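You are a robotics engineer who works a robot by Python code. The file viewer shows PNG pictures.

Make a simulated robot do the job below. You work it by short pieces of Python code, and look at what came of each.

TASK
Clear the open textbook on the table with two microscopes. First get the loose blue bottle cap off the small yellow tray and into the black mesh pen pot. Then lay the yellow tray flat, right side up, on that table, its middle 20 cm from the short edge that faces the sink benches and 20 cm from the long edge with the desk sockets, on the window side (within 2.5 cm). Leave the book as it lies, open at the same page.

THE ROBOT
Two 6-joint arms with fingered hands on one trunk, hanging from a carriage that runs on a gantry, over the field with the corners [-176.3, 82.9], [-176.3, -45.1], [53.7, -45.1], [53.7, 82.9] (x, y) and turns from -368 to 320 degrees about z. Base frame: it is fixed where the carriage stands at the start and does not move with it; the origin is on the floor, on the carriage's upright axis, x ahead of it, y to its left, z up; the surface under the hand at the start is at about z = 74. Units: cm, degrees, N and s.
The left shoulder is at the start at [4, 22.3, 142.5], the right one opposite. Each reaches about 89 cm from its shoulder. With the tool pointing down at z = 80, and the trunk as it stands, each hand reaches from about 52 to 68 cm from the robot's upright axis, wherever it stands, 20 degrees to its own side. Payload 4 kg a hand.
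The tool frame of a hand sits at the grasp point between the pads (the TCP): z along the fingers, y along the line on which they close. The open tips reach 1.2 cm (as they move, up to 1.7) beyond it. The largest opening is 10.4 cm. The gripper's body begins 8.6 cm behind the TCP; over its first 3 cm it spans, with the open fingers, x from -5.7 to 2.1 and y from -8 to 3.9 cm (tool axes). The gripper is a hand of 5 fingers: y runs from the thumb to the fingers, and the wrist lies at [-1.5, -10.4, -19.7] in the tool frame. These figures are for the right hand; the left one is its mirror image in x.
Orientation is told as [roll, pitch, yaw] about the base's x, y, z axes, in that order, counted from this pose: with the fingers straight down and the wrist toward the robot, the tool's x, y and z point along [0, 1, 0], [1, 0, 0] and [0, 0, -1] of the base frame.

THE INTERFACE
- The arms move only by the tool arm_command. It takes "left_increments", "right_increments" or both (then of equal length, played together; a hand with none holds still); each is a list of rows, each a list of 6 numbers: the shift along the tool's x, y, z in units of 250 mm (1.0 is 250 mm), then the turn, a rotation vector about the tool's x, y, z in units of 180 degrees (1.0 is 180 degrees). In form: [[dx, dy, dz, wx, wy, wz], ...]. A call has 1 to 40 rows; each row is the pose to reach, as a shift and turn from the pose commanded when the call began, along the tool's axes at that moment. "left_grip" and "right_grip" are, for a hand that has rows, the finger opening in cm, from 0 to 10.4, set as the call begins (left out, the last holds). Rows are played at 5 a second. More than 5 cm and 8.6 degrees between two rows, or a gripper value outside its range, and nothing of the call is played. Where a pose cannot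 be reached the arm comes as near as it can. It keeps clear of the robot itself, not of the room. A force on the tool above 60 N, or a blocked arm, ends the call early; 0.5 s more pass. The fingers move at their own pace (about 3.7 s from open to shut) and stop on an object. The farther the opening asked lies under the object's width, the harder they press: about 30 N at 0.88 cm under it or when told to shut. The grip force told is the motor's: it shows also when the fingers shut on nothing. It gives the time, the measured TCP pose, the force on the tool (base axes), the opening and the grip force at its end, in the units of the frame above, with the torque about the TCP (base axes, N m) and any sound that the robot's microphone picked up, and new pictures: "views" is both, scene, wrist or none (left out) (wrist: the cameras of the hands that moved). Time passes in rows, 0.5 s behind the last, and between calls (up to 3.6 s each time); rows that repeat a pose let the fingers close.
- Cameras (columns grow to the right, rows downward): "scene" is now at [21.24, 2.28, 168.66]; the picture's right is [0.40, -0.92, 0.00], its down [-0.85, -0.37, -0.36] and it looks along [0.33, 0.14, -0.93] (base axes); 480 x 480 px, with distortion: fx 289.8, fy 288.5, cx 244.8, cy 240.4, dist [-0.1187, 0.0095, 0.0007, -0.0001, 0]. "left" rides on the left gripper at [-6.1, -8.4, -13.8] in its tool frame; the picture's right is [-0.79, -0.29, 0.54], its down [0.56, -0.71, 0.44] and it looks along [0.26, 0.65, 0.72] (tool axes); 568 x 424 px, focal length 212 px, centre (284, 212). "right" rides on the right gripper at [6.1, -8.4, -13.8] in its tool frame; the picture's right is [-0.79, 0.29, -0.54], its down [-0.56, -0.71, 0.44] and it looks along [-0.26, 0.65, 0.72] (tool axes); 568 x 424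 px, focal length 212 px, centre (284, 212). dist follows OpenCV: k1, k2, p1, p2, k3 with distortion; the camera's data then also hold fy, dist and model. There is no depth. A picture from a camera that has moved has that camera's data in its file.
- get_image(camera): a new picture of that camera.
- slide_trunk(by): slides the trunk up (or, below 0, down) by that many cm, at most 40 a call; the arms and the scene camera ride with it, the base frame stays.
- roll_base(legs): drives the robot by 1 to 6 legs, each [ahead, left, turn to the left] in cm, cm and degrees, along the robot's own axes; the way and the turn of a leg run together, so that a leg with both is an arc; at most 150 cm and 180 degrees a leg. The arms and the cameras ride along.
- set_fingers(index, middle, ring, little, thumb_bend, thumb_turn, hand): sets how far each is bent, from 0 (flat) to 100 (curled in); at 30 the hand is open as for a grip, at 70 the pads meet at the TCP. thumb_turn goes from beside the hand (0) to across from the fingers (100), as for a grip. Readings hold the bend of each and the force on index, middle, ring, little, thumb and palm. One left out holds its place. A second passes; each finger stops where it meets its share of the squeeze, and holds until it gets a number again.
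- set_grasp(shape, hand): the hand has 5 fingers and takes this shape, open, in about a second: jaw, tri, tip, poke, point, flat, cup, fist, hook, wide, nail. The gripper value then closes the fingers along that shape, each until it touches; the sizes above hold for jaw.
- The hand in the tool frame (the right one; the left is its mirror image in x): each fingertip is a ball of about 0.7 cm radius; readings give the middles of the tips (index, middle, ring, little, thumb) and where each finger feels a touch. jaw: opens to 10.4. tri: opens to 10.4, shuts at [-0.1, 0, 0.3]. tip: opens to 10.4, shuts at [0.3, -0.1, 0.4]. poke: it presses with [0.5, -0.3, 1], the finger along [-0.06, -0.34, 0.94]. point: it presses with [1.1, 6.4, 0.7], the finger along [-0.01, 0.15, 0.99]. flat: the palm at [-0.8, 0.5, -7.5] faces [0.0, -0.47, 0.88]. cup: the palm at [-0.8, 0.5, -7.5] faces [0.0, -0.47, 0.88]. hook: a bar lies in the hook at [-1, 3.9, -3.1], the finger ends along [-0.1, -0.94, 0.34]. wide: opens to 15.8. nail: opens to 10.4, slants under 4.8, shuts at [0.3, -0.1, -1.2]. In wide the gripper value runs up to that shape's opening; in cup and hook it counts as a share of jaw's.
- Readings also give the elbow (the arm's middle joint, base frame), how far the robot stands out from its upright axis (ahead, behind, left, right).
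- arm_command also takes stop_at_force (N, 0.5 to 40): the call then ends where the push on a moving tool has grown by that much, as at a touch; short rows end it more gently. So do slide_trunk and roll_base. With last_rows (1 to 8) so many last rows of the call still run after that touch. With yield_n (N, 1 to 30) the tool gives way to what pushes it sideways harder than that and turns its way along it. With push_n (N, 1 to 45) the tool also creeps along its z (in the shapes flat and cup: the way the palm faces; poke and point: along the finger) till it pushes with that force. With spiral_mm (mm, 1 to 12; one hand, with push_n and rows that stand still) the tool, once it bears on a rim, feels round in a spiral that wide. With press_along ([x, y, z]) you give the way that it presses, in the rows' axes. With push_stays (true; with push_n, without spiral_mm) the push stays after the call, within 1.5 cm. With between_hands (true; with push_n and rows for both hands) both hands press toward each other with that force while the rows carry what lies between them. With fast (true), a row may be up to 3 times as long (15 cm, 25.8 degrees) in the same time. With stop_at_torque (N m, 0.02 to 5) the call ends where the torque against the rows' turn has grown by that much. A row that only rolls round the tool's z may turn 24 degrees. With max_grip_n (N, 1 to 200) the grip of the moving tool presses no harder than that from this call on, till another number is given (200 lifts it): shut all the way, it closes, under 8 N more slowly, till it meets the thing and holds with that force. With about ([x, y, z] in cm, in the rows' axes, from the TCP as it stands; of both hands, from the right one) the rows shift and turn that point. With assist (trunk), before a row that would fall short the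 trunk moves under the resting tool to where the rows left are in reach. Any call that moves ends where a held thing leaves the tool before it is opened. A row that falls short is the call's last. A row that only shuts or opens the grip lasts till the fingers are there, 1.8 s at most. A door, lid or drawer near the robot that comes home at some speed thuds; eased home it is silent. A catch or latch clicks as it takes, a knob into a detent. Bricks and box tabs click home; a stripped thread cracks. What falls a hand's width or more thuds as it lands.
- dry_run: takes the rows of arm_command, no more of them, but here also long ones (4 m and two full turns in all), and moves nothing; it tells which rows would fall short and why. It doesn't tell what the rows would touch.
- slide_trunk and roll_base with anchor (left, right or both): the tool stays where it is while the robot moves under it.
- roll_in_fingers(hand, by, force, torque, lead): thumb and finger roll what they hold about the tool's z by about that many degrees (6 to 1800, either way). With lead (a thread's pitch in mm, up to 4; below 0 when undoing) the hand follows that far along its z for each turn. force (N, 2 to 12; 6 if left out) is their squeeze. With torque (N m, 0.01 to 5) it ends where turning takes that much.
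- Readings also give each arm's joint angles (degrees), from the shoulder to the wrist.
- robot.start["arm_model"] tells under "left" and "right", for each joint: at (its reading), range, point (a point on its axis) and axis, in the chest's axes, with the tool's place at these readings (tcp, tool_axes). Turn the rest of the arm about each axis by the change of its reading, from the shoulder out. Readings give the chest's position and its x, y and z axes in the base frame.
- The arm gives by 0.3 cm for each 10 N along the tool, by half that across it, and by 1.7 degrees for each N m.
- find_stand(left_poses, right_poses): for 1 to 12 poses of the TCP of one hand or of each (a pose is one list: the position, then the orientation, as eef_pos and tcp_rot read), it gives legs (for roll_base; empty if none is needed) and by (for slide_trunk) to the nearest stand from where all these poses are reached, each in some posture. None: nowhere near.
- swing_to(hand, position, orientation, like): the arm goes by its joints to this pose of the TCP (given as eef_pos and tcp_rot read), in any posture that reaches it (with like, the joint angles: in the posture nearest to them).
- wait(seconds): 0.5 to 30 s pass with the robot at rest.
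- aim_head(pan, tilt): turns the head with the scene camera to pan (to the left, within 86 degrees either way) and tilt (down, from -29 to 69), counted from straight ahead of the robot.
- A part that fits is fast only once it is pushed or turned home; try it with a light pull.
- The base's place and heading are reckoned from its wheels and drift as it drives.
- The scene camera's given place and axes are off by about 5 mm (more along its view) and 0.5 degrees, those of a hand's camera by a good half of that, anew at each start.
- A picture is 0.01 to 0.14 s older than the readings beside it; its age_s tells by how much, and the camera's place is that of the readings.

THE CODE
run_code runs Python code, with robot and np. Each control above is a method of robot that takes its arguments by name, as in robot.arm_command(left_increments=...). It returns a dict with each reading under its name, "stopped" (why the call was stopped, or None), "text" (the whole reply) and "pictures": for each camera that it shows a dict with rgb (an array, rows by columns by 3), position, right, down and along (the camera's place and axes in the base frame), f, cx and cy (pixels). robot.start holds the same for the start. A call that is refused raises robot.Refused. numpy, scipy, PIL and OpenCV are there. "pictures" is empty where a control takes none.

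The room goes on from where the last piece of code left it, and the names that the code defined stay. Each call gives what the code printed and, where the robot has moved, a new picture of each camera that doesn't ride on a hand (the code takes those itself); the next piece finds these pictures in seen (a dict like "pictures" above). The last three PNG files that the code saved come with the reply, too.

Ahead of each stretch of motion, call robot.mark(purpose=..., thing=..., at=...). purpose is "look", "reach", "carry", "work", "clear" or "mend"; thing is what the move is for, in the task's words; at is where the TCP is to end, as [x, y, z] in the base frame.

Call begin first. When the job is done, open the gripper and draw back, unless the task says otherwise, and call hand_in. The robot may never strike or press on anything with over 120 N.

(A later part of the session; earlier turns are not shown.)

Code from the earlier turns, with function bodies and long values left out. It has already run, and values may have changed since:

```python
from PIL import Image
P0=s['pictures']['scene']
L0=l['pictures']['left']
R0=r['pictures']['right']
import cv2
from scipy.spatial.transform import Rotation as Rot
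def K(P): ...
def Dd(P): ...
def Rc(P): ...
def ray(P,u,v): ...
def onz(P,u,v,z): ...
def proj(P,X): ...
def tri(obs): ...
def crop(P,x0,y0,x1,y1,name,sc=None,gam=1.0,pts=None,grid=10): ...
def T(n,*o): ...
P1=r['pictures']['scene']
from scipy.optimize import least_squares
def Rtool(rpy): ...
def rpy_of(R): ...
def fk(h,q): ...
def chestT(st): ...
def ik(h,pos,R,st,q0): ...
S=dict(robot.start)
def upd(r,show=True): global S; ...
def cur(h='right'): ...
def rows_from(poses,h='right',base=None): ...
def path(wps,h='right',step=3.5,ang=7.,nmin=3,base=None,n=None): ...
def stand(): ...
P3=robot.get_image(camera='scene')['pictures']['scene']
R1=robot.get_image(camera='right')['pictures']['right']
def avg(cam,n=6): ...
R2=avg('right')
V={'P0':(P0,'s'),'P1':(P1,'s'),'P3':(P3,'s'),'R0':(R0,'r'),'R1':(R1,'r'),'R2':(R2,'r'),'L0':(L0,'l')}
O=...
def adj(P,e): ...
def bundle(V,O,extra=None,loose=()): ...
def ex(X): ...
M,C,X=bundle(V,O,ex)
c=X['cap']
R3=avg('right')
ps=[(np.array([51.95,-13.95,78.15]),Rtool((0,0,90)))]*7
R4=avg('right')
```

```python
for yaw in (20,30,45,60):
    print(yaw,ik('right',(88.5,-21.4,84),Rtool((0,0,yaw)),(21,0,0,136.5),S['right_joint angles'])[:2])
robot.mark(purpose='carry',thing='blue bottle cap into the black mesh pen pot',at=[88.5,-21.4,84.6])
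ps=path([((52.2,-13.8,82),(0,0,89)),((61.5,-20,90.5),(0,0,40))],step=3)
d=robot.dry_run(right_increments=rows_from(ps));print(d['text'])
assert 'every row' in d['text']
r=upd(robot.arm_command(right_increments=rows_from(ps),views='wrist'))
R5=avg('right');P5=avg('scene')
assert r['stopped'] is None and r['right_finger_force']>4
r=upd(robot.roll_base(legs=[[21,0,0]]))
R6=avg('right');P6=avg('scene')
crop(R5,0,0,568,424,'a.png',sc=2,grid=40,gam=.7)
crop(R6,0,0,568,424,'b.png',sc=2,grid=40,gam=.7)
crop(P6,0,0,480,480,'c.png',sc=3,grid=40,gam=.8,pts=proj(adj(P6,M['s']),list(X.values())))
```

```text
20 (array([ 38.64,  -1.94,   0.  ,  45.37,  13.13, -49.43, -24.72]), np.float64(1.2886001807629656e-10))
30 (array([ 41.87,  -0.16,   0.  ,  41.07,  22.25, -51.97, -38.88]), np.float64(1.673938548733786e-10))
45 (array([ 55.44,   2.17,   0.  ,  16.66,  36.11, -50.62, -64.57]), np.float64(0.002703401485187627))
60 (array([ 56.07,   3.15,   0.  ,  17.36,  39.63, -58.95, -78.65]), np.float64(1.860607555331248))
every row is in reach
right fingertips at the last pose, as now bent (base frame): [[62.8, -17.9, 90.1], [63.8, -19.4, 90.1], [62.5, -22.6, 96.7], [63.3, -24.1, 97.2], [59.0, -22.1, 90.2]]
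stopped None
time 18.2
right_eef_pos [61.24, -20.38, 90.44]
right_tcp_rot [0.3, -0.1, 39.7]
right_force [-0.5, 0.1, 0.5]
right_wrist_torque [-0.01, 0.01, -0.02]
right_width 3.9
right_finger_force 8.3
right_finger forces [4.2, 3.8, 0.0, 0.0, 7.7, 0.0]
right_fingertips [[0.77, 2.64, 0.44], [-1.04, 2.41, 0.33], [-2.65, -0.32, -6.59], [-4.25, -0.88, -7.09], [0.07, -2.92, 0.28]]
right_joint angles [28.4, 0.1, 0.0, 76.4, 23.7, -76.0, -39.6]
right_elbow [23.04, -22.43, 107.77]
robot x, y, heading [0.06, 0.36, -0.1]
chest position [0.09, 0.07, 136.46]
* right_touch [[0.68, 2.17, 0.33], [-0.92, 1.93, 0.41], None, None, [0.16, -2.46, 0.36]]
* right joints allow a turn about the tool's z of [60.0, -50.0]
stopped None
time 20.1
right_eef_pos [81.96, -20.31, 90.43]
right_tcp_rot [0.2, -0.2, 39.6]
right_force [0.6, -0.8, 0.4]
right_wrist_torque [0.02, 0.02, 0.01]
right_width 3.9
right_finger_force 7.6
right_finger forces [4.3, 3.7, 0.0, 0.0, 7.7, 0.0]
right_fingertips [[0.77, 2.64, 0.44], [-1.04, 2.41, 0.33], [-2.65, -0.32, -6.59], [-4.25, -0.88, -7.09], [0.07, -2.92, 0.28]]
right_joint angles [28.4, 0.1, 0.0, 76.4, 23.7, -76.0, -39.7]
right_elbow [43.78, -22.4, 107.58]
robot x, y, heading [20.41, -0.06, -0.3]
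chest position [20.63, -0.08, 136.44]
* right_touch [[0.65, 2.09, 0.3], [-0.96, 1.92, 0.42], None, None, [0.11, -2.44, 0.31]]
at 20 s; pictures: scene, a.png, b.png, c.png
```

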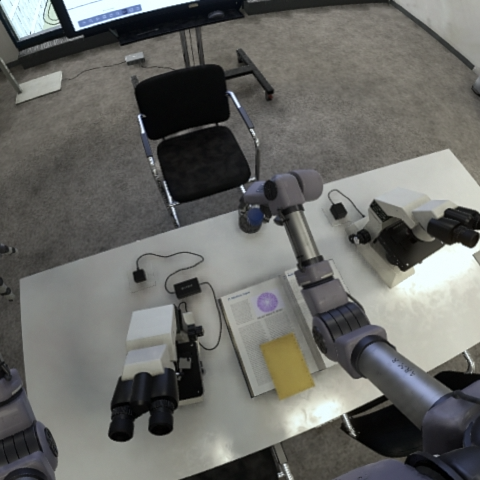

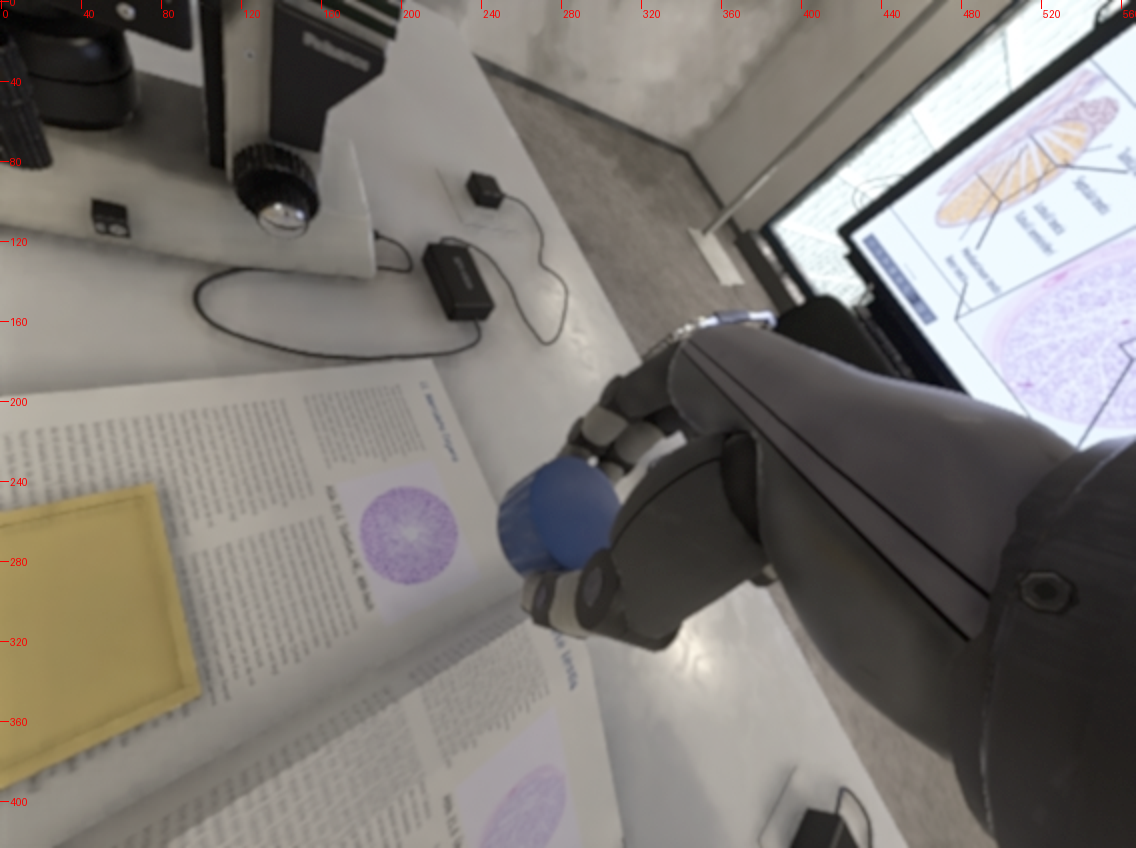

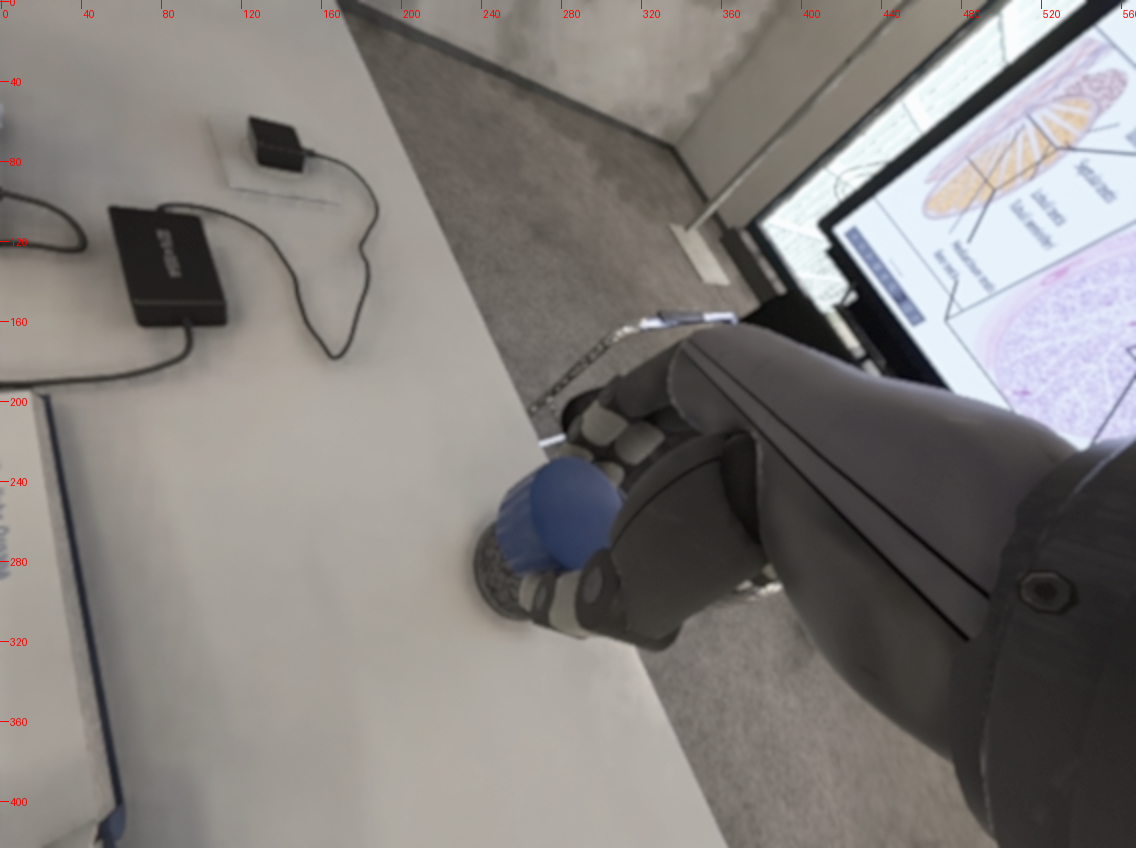

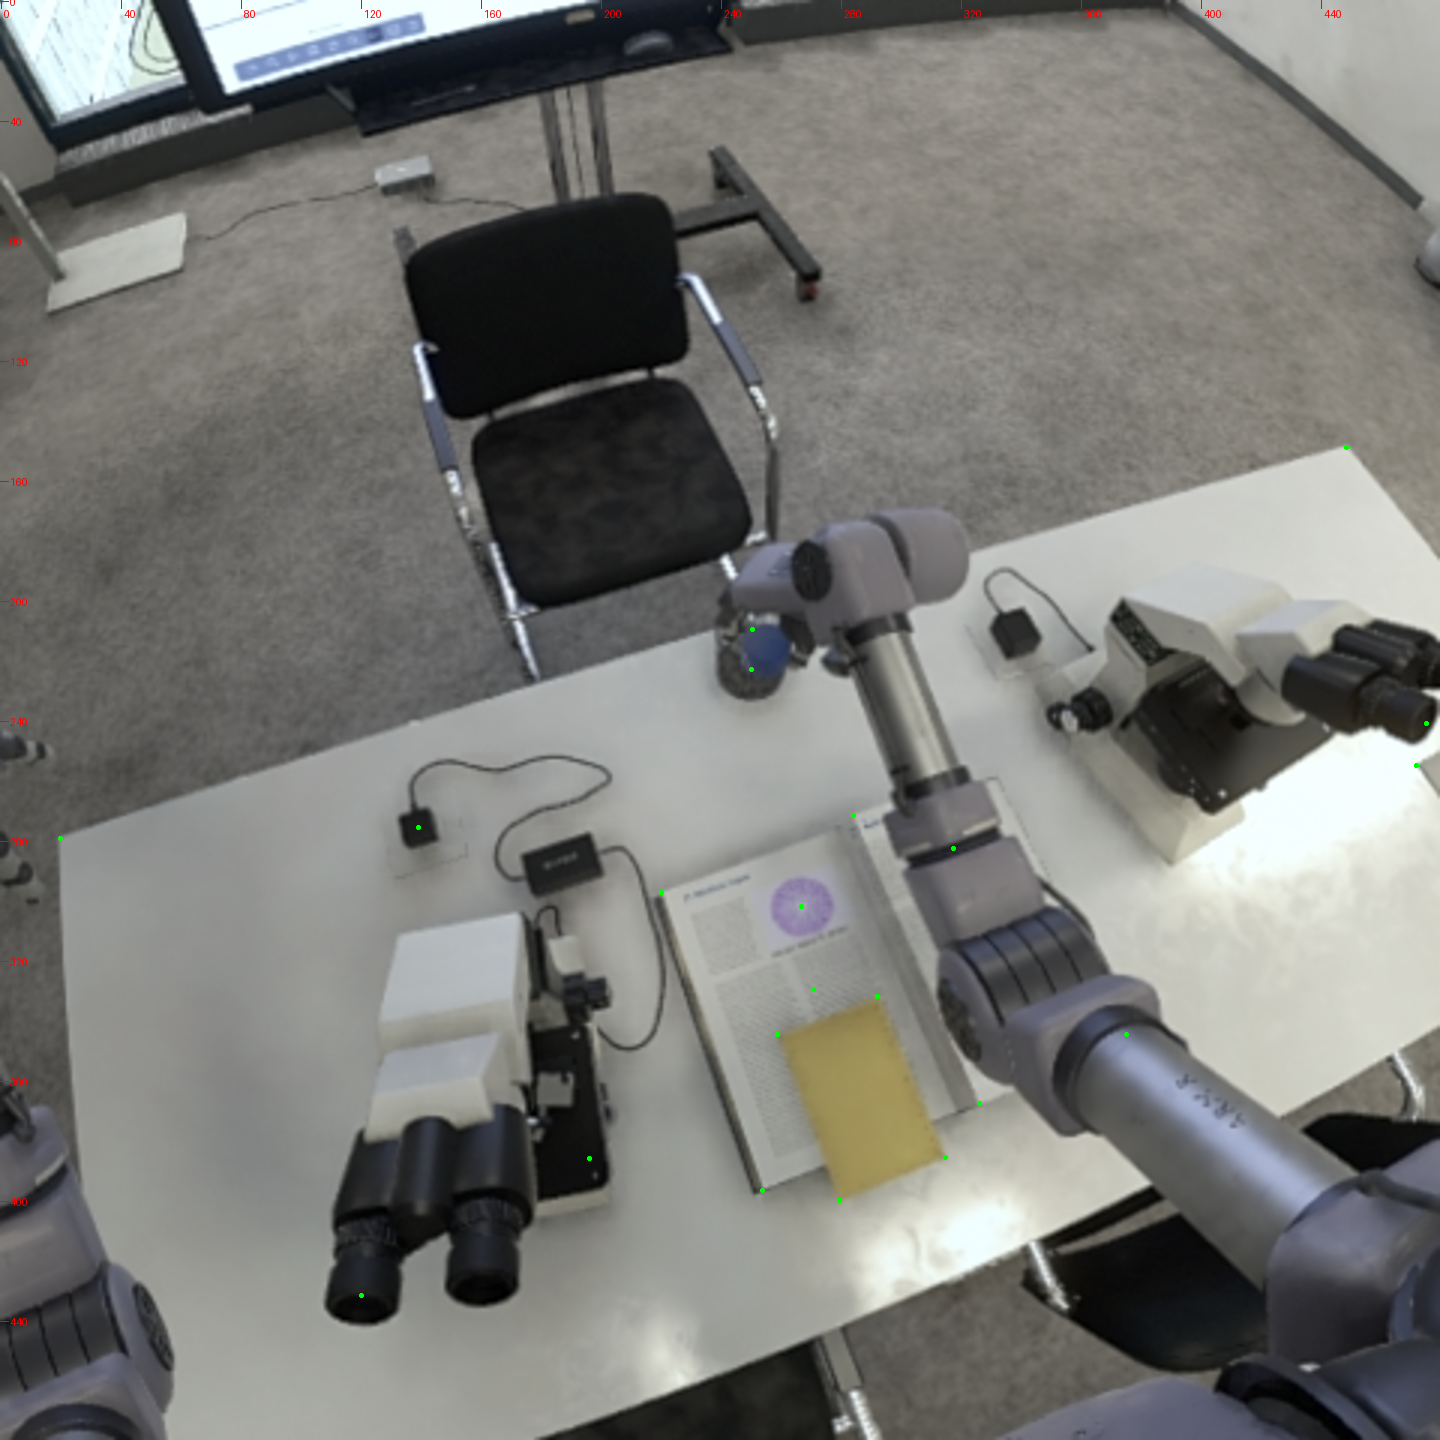

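```python
def circ(c,rad,n=36):
    a=np.linspace(0,2*np.pi,n,endpoint=False);return np.c_[c[0]+rad*np.cos(a),c[1]+rad*np.sin(a),np.full(n,c[2])]
crop(R6,200,200,400,340,'a.png',sc=6,gam=.6,pts=proj(adj(R6,M['r']),np.r_[circ(X['potB'],4.15),circ(X['potT'],4.45)]))
ps=path([((88.55,-21.35,86.6),(0,0,30))],step=2.5)
d=robot.dry_run(right_increments=rows_from(ps));print(d['text'])
assert 'every row' in d['text']
r=upd(robot.arm_command(right_increments=rows_from(ps),views='wrist'))
R7=avg('right');P7=avg('scene')
crop(R7,160,170,400,380,'b.png',sc=5,gam=.6,pts=proj(adj(R7,M['r']),np.r_[circ(X['potB'],4.15),circ(X['potT'],4.45)]))
crop(P7,215,165,295,245,'c.png',sc=12,gam=.6,pts=proj(adj(P7,M['s']),np.r_[circ(X['potB'],4.15),circ(X['potT'],4.45)]))
```

```text
every row is in reach
right fingertips at the last pose, as now bent (base frame): [[90.4, -19.4, 86.3], [91.1, -21.1, 86.3], [89.6, -23.9, 93.3], [90.0, -25.5, 93.7], [86.0, -22.9, 86.4]]
stopped None
time 21.8
right_eef_pos [88.48, -21.35, 86.68]
right_tcp_rot [-0.1, -0.2, 30.3]
right_force [-0.8, -0.2, -0.1]
right_wrist_torque [0.01, 0.04, -0.02]
right_width 3.9
right_finger_force 8.1
right_finger forces [4.3, 3.7, 0.1, 0.1, 7.7, 0.0]
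right_fingertips [[0.77, 2.64, 0.44], [-1.04, 2.41, 0.33], [-2.65, -0.32, -6.59], [-4.25, -0.88, -7.09], [0.07, -2.92, 0.28]]
right_joint angles [40.8, -0.4, 0.0, 47.8, 20.8, -57.2, -36.7]
right_elbow [49.35, -22.32, 112.44]
robot x, y, heading [20.7, -0.23, -0.5]
chest position [20.66, -0.08, 136.44]
* right_touch [[0.69, 2.12, 0.36], [-0.88, 1.87, 0.47], None, None, [0.13, -2.45, 0.27]]
* right joints allow a turn about the tool's z of [90.0, -20.0]
at 22 s; pictures: scene, a.png, b.png, c.png
```

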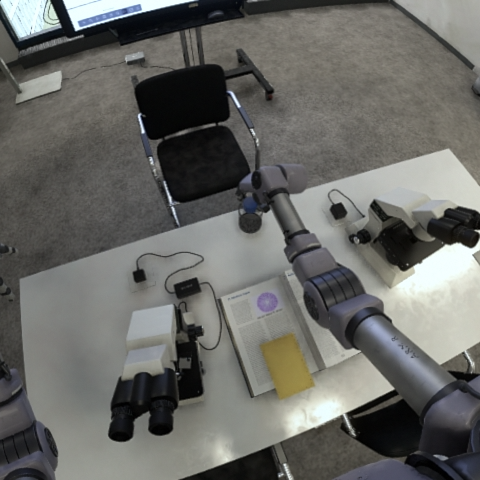

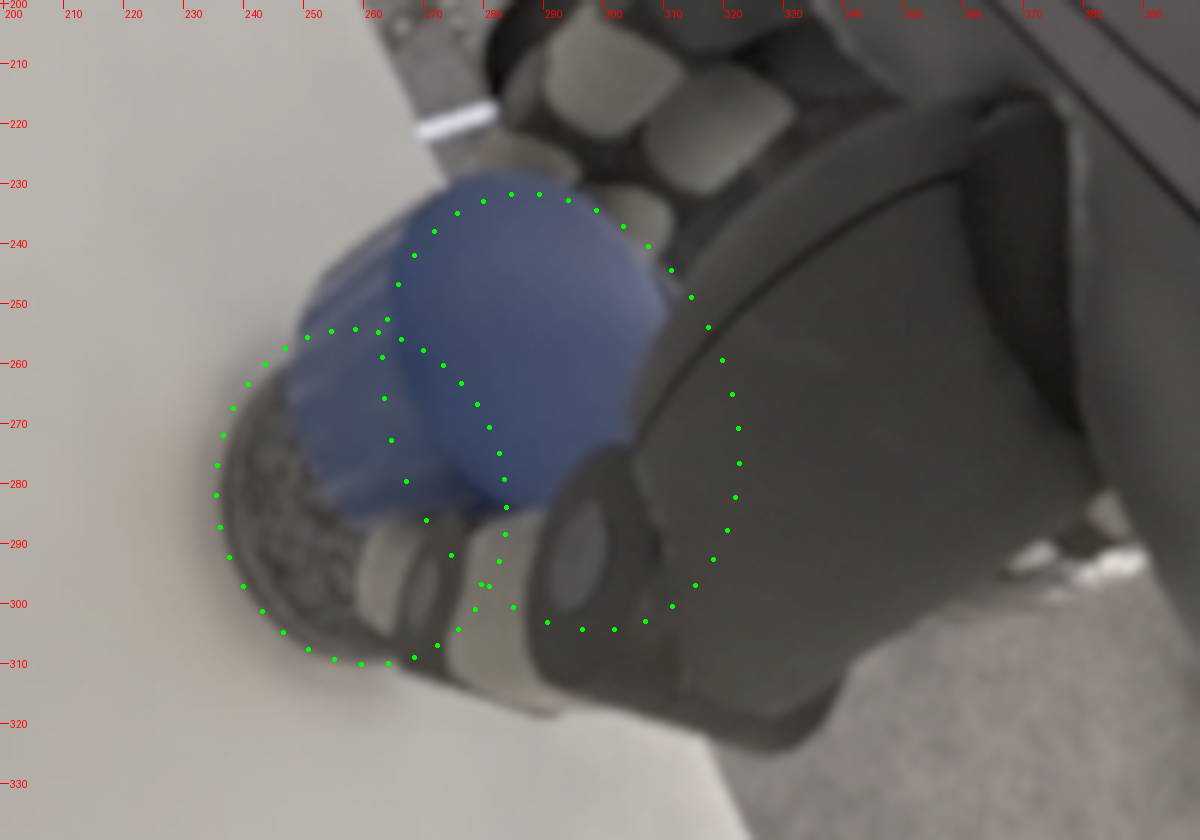

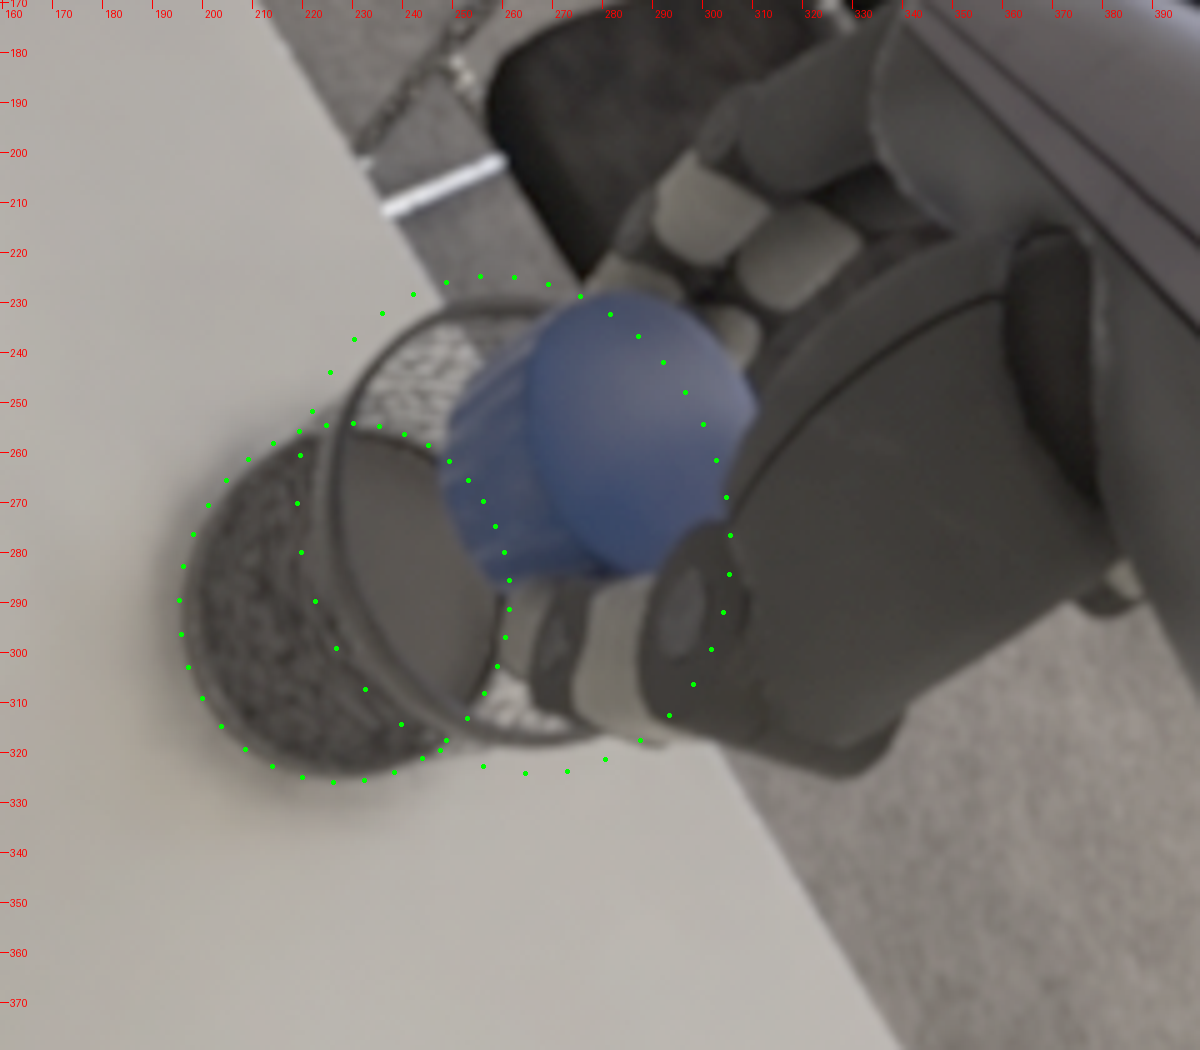

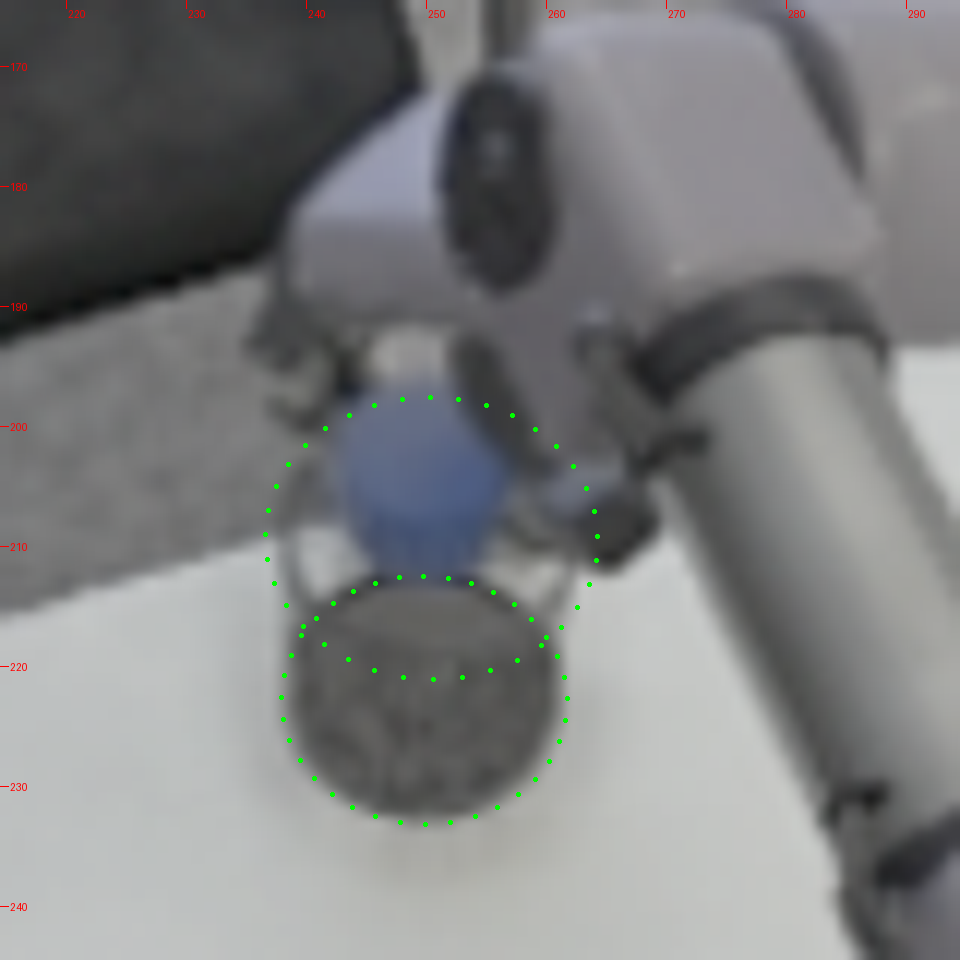

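```python
ps=path([((88.65,-21.33,85.25),(0,0,30))],step=1.5)
r=upd(robot.arm_command(right_increments=rows_from(ps),stop_at_force=2.5))
robot.mark(purpose='clear',thing='blue bottle cap',at=[88.65,-21.33,85.25])
r=upd(robot.arm_command(right_increments=[[0]*6]*2,right_grip=5.6,views='wrist'))
print(r['text'][-300:])
R8=avg('right');P8=avg('scene')
crop(R8,160,170,400,380,'b.png',sc=5,gam=.6,pts=proj(adj(R8,M['r']),np.r_[circ(X['potB'],4.15),circ(X['potT'],4.45)]))
crop(P8,215,165,295,245,'c.png',sc=12,gam=.6,pts=proj(adj(P8,M['s']),np.r_[circ(X['potB'],4.15),circ(X['potT'],4.45)]))
crop(R5,0,220,140,424,'a.png',sc=6,gam=.9)
```

```text
stopped None
time 23.0
right_eef_pos [88.74, -21.49, 85.25]
right_tcp_rot [-0.1, 0.0, 29.7]
right_force [-0.2, 0.1, -1.3]
right_wrist_torque [0.03, 0.0, 0.01]
right_width 3.93
right_finger_force 8.0
right_finger forces [3.6, 4.9, 0.1, 0.1, 8.0, 0.0]
right_fingertips [[0.77, 2.64, 0.44], [-0.99, 2.42, 0.32], [-2.65, -0.32, -6.59], [-4.29, -0.69, -6.94], [0.07, -2.92, 0.28]]
right_joint angles [42.6, -0.4, 0.0, 42.0, 21.5, -53.4, -37.9]
right_elbow [50.27, -21.95, 113.47]
robot x, y, heading [20.7, -0.23, -0.5]
chest position [20.66, -0.08, 136.44]
* right_touch [[0.71, 2.06, 0.4], [-0.9, 1.94, 0.31], None, None, [0.12, -2.53, 0.26]]
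* right joints allow a turn about the tool's z of [80.0, -10.0]
stopped None
time 24.7
right_eef_pos [88.76, -21.5, 85.29]
right_tcp_rot [-0.1, -0.1, 29.7]
right_force [-0.1, 0.2, -1.6]
right_wrist_torque [-0.01, 0.03, 0.01]
right_width 5.57
right_finger_force 0.0
right_finger forces [0.1, 0.1, 0.0, 0.1, 0.1, 0.0]
right_fingertips [[0.94, 3.47, 0.44], [-1.05, 3.4, 0.39], [-2.52, -0.76, -5.55], [-4.25, -1.02, -6.14], [0.04, -3.66, 0.34]]
right_joint angles [42.5, -0.4, 0.0, 42.1, 21.5, -53.4, -37.9]
right_elbow [50.27, -21.95, 113.47]
robot x, y, heading [20.7, -0.23, -0.5]
chest position [20.66, -0.08, 136.44]
* left_mean force [-0.08, 0.02, -0.11]
* right_mean force [0.1, -0.05, -0.14]
* right joints allow a turn about the tool's z of [80.0, -10.0]
* heard thud
he tool's z of: [80.0, -10.0]
trunk travel left (down, up): [-53.8, 26.2]
robot x, y, heading: [20.7, -0.23, -0.5]
stands out: [74.9, 9.4, 48.7, 32.7]
chest position: [20.66, -0.08, 136.44]
chest axes: [[1.0, -0.003, 0.0], [0.003, 1.0, 0.0], [0.0, 0.0, 1.0]]
head pan, tilt: [-20.0, 64.1]
heard: thud
at 25 s; pictures: scene, b.png, c.png, a.png
```

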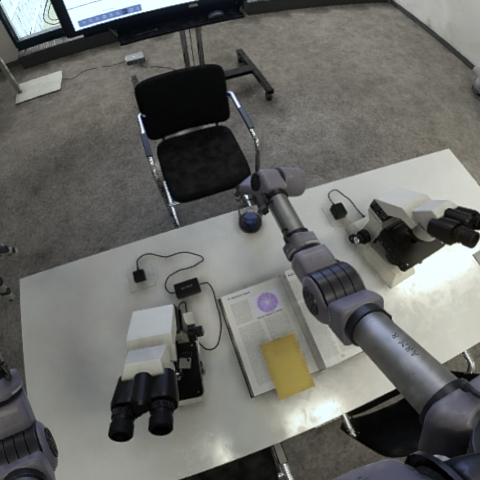

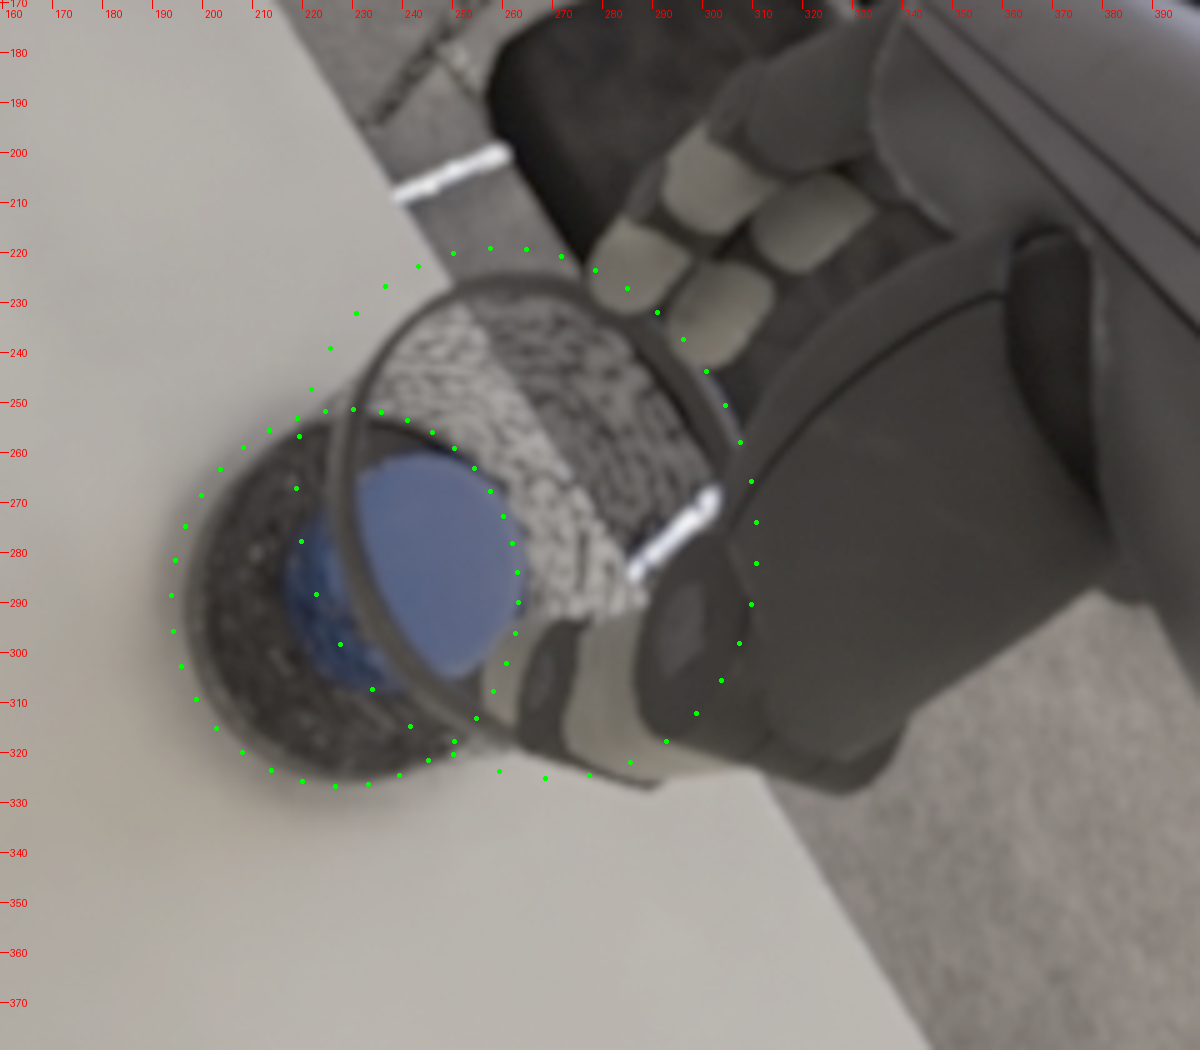

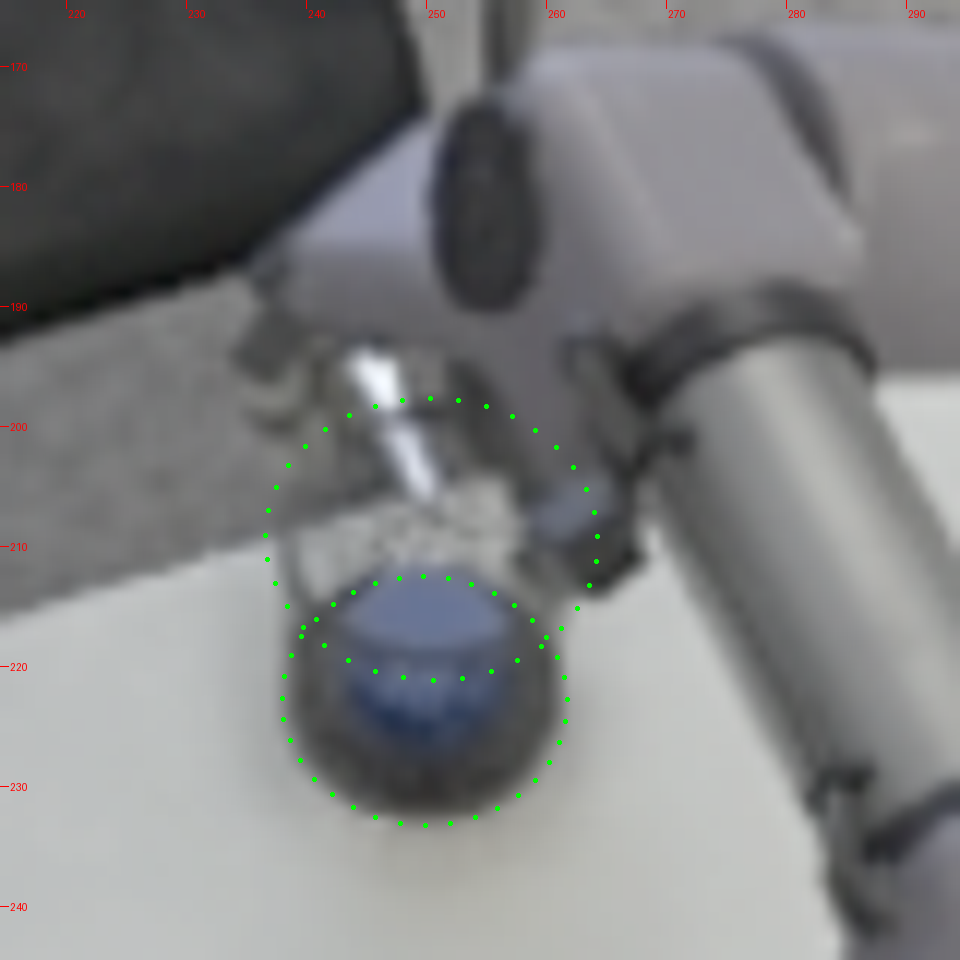

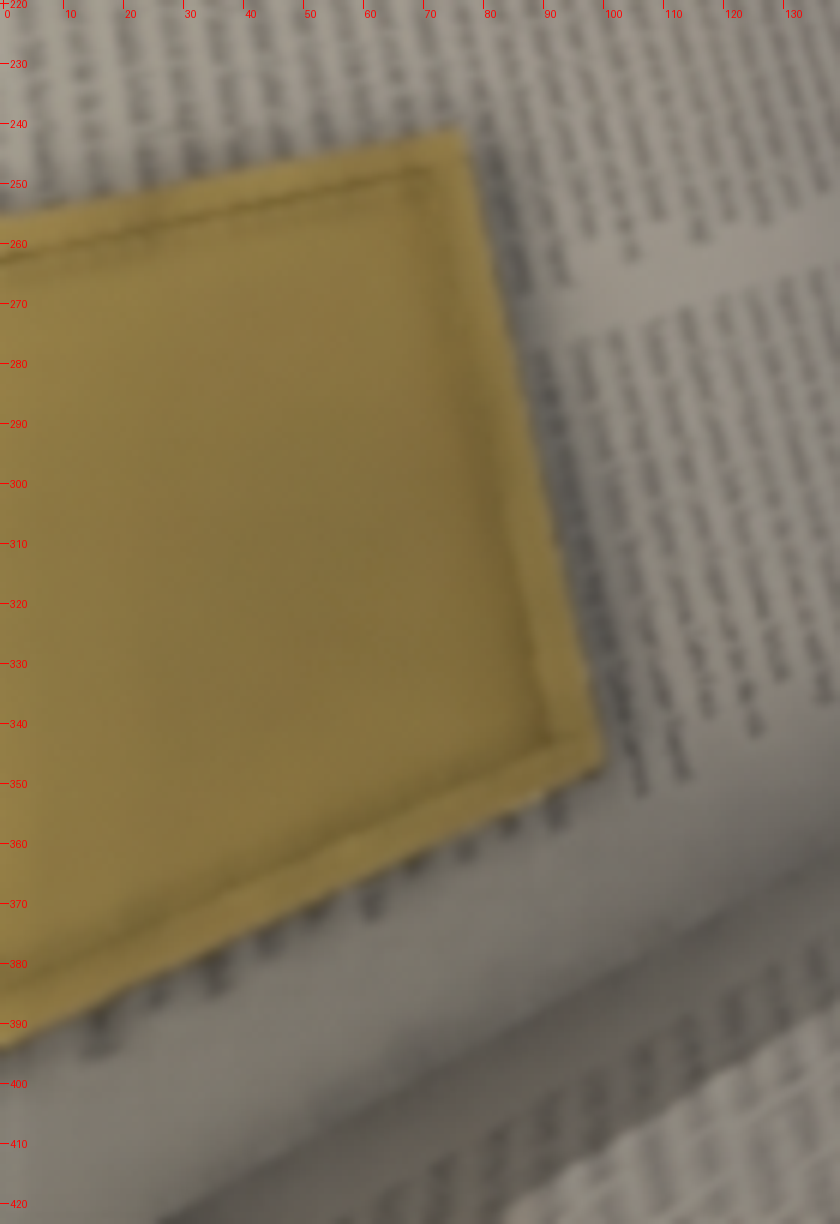

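```python
def ortho(P,x0,x1,y0,y1,zf,res=30):
    xs=x1-(np.arange(int((x1-x0)*res))+.5)/res;ys=y1-(np.arange(int((y1-y0)*res))+.5)/res
    XX,YY=np.meshgrid(xs,ys,indexing='ij');ZZ=zf(XX,YY)
    c=(np.stack([XX,YY,ZZ],-1)-P['position'])@Rc(P).T
    x=c[...,0]/c[...,2];y=c[...,1]/c[...,2];k1,k2,p1,p2,k3=Dd(P);r2=x*x+y*y;g=1+k1*r2+k2*r2*r2
    u=P['f']*(x*g+2*p1*x*y+p2*(r2+2*x*x))+P['cx'];v=P.get('fy',P['f'])*(y*g+p1*(r2+2*y*y)+2*p2*x*y)+P['cy']
    return cv2.remap(P['rgb'],u.astype(np.float32),v.astype(np.float32),cv2.INTER_CUBIC)
zf=lambda x,y:75.9+(-3.4-y)*.045
ims={n:ortho(adj(P,M['r']),31,56,-25,-1,zf,res=25) for n,P in dict(R1=R1,R2=R2,R3=R3,R5=R5).items()}
Image.fromarray(np.vstack([np.hstack([ims['R1'],ims['R2']]),np.hstack([ims['R3'],ims['R5']])])).point(lambda v:min(255,int(v*1.5))).save('a.png')
```

```text
at 25 s; pictures: a.png
```

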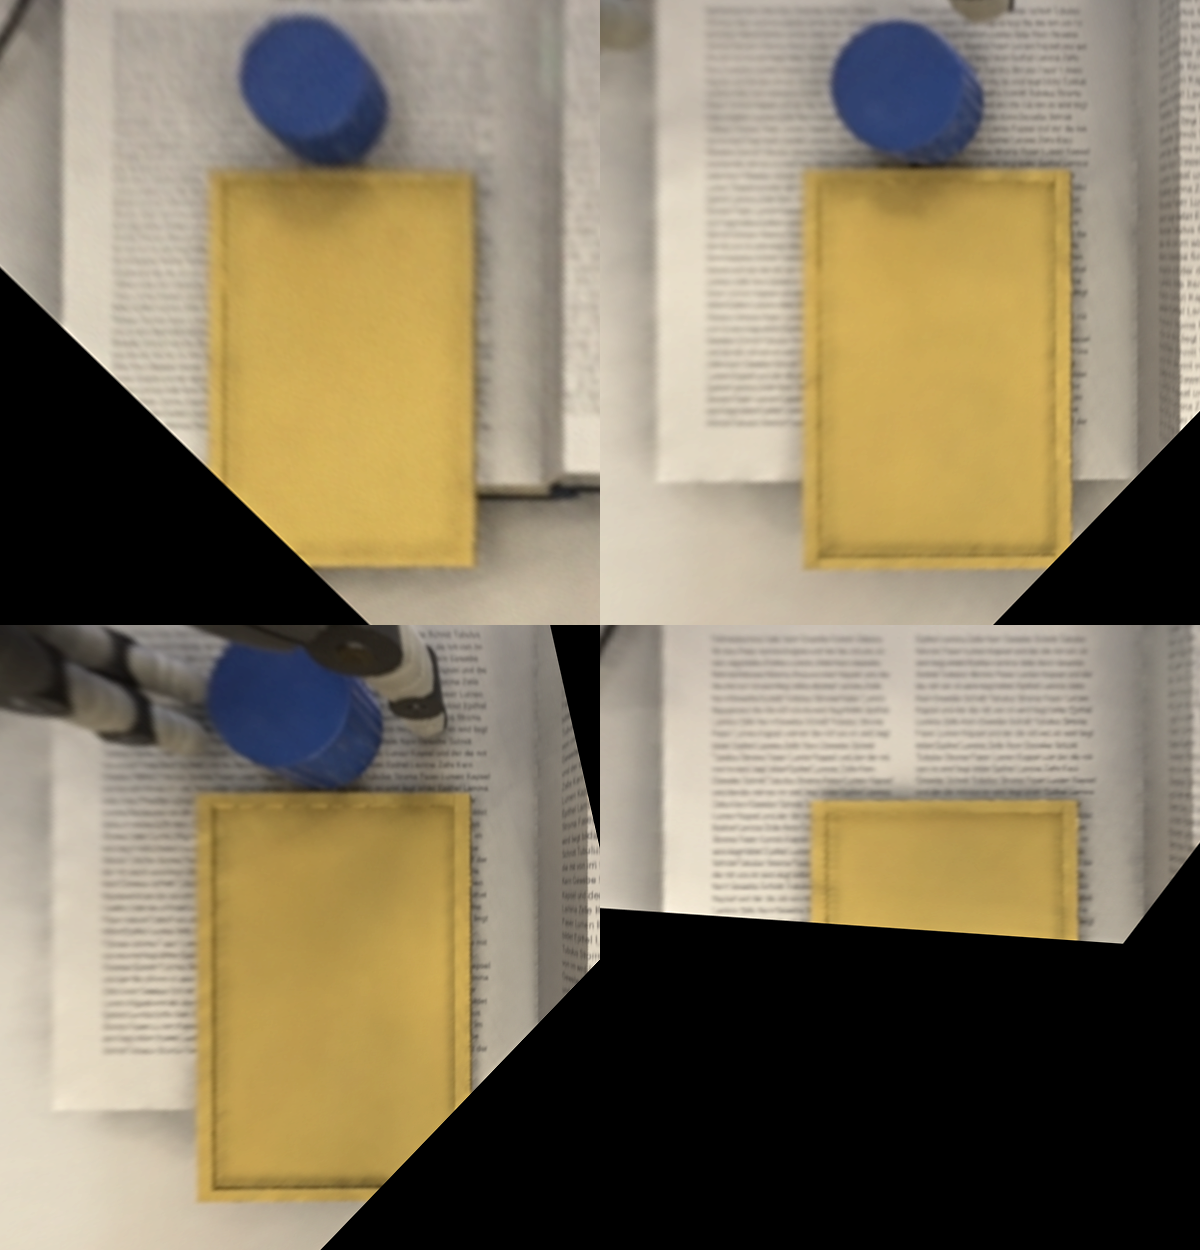

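```python
res=40;x0,x1,y0,y1=31,56,-25,-1
zf=lambda x,y:76.6+0*y
cams={n:adj(P,M['r']) for n,P in dict(R1=R1,R2=R2,R3=R3,R4=R4,R5=R5).items()}
ims={n:ortho(P,x0,x1,y0,y1,zf,res=res).astype(np.float32) for n,P in cams.items()}
def rr(a,b): return slice(int((x1-b)*res),int((x1-a)*res))
def cc(a,b): return slice(int((y1-b)*res),int((y1-a)*res))
from scipy.ndimage import gaussian_filter1d
def edge_y(im,xa,xb,ya,yb,ch):
    pr=ch(im[rr(xa,xb)]).mean(0);g=np.abs(gaussian_filter1d(pr,2,order=1));s=cc(ya,yb);i=np.argmax(g[s])+s.start
    w=g[i-5:i+6]**2;return y1-((w*np.arange(i-5,i+6)).sum()/w.sum()+.5)/res
def edge_x(im,xa,xb,ya,yb,ch):
    pr=ch(im[:,cc(ya,yb)]).mean(1);g=np.abs(gaussian_filter1d(pr,2,order=1));s=rr(xa,xb);i=np.argmax(g[s])+s.start
    w=g[i-5:i+6]**2+1e-9;return x1-((w*np.arange(i-5,i+6)).sum()/w.sum()+.5)/res
yel=lambda a:a[...,0]-a[...,2];gr=lambda a:a.mean(-1)
for n,im in ims.items():
    c=cams[n]['position']
    e=[edge_y(im,45.3,48.5,-4,-2.6,gr),edge_y(im,45.3,48.5,-6,-4.7,gr),edge_y(im,45.3,48.5,-10,-8.4,yel),edge_y(im,45.3,48.5,-20.6,-19.4,yel),edge_y(im,45.3,48.5,-23,-22,gr)]
    print(n,c,np.round(e,2),'tan',np.round([(y-c[1])/(c[2]-76.6) for y in e],2),'x edges',np.round([edge_x(im,48.5,50,-19,-17,yel),edge_x(im,32.5,34,-15,-11,yel),edge_x(im,36,37.4,-8,-6,gr)],2))
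# fingertip check of the camera model
for Pn,pos,rot,tips,nm in [(R8,[88.76,-21.5,85.29],[-.1,-.1,29.7],[[0.94,3.47,0.44],[-1.05,3.4,0.39],[0.04,-3.66,0.34]],'a.png')]:
    W=np.array(pos)+np.array(tips)@Rtool(rot).T
    pts=[]
    Q=adj(Pn,M['r'])
    for w in W:
        d=w-Q['position'];d/=np.linalg.norm(d);a=np.cross(d,[0,0,1]);a/=np.linalg.norm(a);b=np.cross(d,a)
        pts+= [w+.7*(np.cos(t)*a+np.sin(t)*b) for t in np.linspace(0,6.28,20)]
    crop(Pn,240,195,340,335,nm,sc=8,gam=.6,pts=proj(Q,pts))
```

```text
R1 [ 31.05 -30.87 117.46] [ -3.98  -5.88  -9.59 -19.94 -22.58] tan [0.66 0.61 0.52 0.27 0.2 ] x edges [49.09 33.34 37.39]
R2 [ 45.7  -22.62  99.92] [ -3.84  -5.71  -9.37 -19.83 -22.46] tan [0.81 0.73 0.57 0.12 0.01] x edges [49.21 33.37 36.94]
R3 [ 45.34 -22.26  91.98] [ -3.94  -5.76  -9.26 -19.82 -22.47] tan [ 1.19  1.07  0.85  0.16 -0.01] x edges [49.26 33.16 36.91]
R4 [ 45.38 -22.33  92.06] [ -3.96  -5.77  -9.26 -19.81 -22.46] tan [ 1.19  1.07  0.85  0.16 -0.01] x edges [49.45 33.38 37.12]
R5 [ 50.56 -20.58 104.49] [ -3.94  -5.83  -9.61 -20.11 -22.73] tan [ 0.6   0.53  0.39  0.02 -0.08] x edges [48.99 33.99 37.39]
at 25 s; pictures: a.png
```

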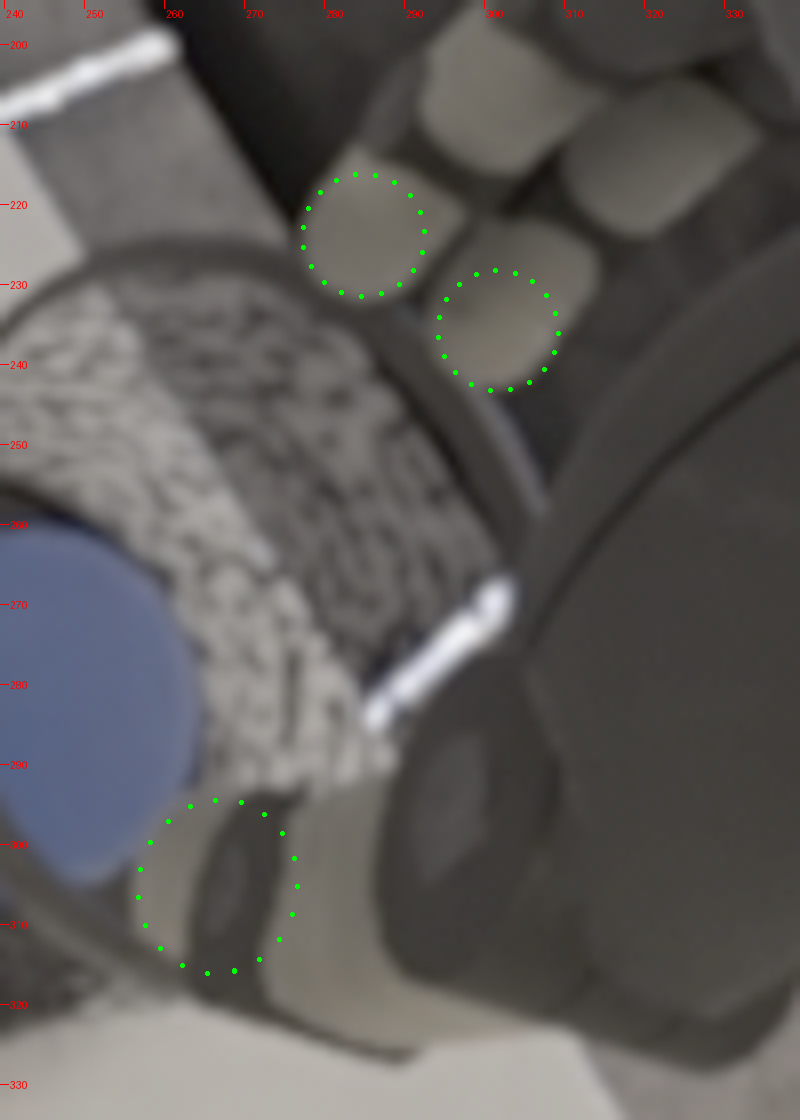

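```python
T('chair back',(adj(P3,M['s']),318,369),(adj(P6,M['s']),341,426))
tc=np.array([41.25,-14.8])
robot.mark(purpose='reach',thing='yellow tray',at=[41.25,-14.8,77.8])
ps=path([((86.5,-21.2,89),(0,0,32)),((60,-17,89),(0,0,70)),((tc[0],tc[1],82.5),(0,0,90))],step=3.8)
q=S['right_joint angles']
for p,R in ps[::3]+ps[-1:]:
    q,e,pts=ik('right',p,R,stand(),q);print(p,round(e,2),pts[3])
d=robot.dry_run(right_increments=rows_from(ps));print(d['text'])
assert 'every row' in d['text']
r=upd(robot.arm_command(right_increments=rows_from(ps),right_grip=10.4),False)
assert r['stopped'] is None
r=upd(robot.set_fingers(index=23,middle=23,thumb_bend=23,hand='right'))
print(r['right_bend'],r['right_shape'])
R9=avg('right');P9=avg('scene')
crop(R9,0,0,568,424,'a.png',sc=2,grid=40,gam=.7)
im=ortho(adj(R9,M['r']),x0,x1,y0,y1,lambda x,y:77.25+0*y,res=res);Image.fromarray(im).point(lambda v:min(255,int(v*1.5))).save('b.png')
im=im.astype(np.float32)
print(edge_y(im,34,38,-10.3,-8.4,yel),edge_y(im,34,38,-20.6,-19.2,yel),edge_x(im,32.5,34.3,-17,-11,yel))
```

```text
chair back [ 14.56 -28.54  50.54] [array([-0.2,  0.1]), array([ 0.2, -0.1])]
[ 88.48 -21.46  85.94] 0.0 [ 49.58 -22.22 112.59]
[ 81.19 -20.38  89.  ] 0.0 [ 42.72 -22.33 107.04]
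[ 70.75 -18.64  89.  ] 0.0 [ 34.95 -22.52 103.49]
[ 60.29 -17.04  89.  ] 0.0 [ 27.26 -22.   102.01]
[ 50.11 -15.76  86.75] 0.0 [ 18.85 -20.33 102.44]
[ 41.88 -14.86  82.82] 0.0 [ 12.11 -18.5  104.47]
[ 41.25 -14.8   82.5 ] 0.0 [ 11.64 -18.37 104.68]
every row is in reach
right fingertips at the last pose, as now bent (base frame): [[40.3, -11.3, 82.4], [42.2, -11.3, 82.4], [43.8, -15.6, 88.3], [45.4, -15.8, 88.9], [41.2, -18.4, 82.5]]
stopped None
time 29.5
right_eef_pos [41.14, -14.84, 82.78]
right_tcp_rot [0.1, 0.0, 89.8]
right_force [-0.6, 1.0, -0.1]
right_wrist_torque [-0.01, 0.0, 0.0]
right_width 10.37
right_finger_force 0.0
right_finger forces [0.0, 0.0, 0.1, 0.0, 0.0, 0.1]
right_fingertips [[0.95, 5.3, 0.48], [-1.03, 6.95, 0.25], [-2.52, -0.76, -5.55], [-4.25, -1.02, -6.14], [0.03, -6.48, -0.06]]
right_joint angles [-27.4, -6.6, 0.0, 125.8, 31.5, -99.2, -88.0]
right_elbow [11.51, -18.35, 104.67]
robot x, y, heading [20.7, -0.23, -0.5]
chest position [20.66, -0.08, 136.44]
* left_mean force [-0.15, -0.15, 0.0]
* right_mean force [-0.36, -0.4, 0.19]
[33.0, 24.0, 95.0, 96.0, 26.0, 98.0] fingers
-9.832928735559452 -20.012411688993414 33.5176531240778
at 30 s; pictures: scene, a.png, b.png
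```

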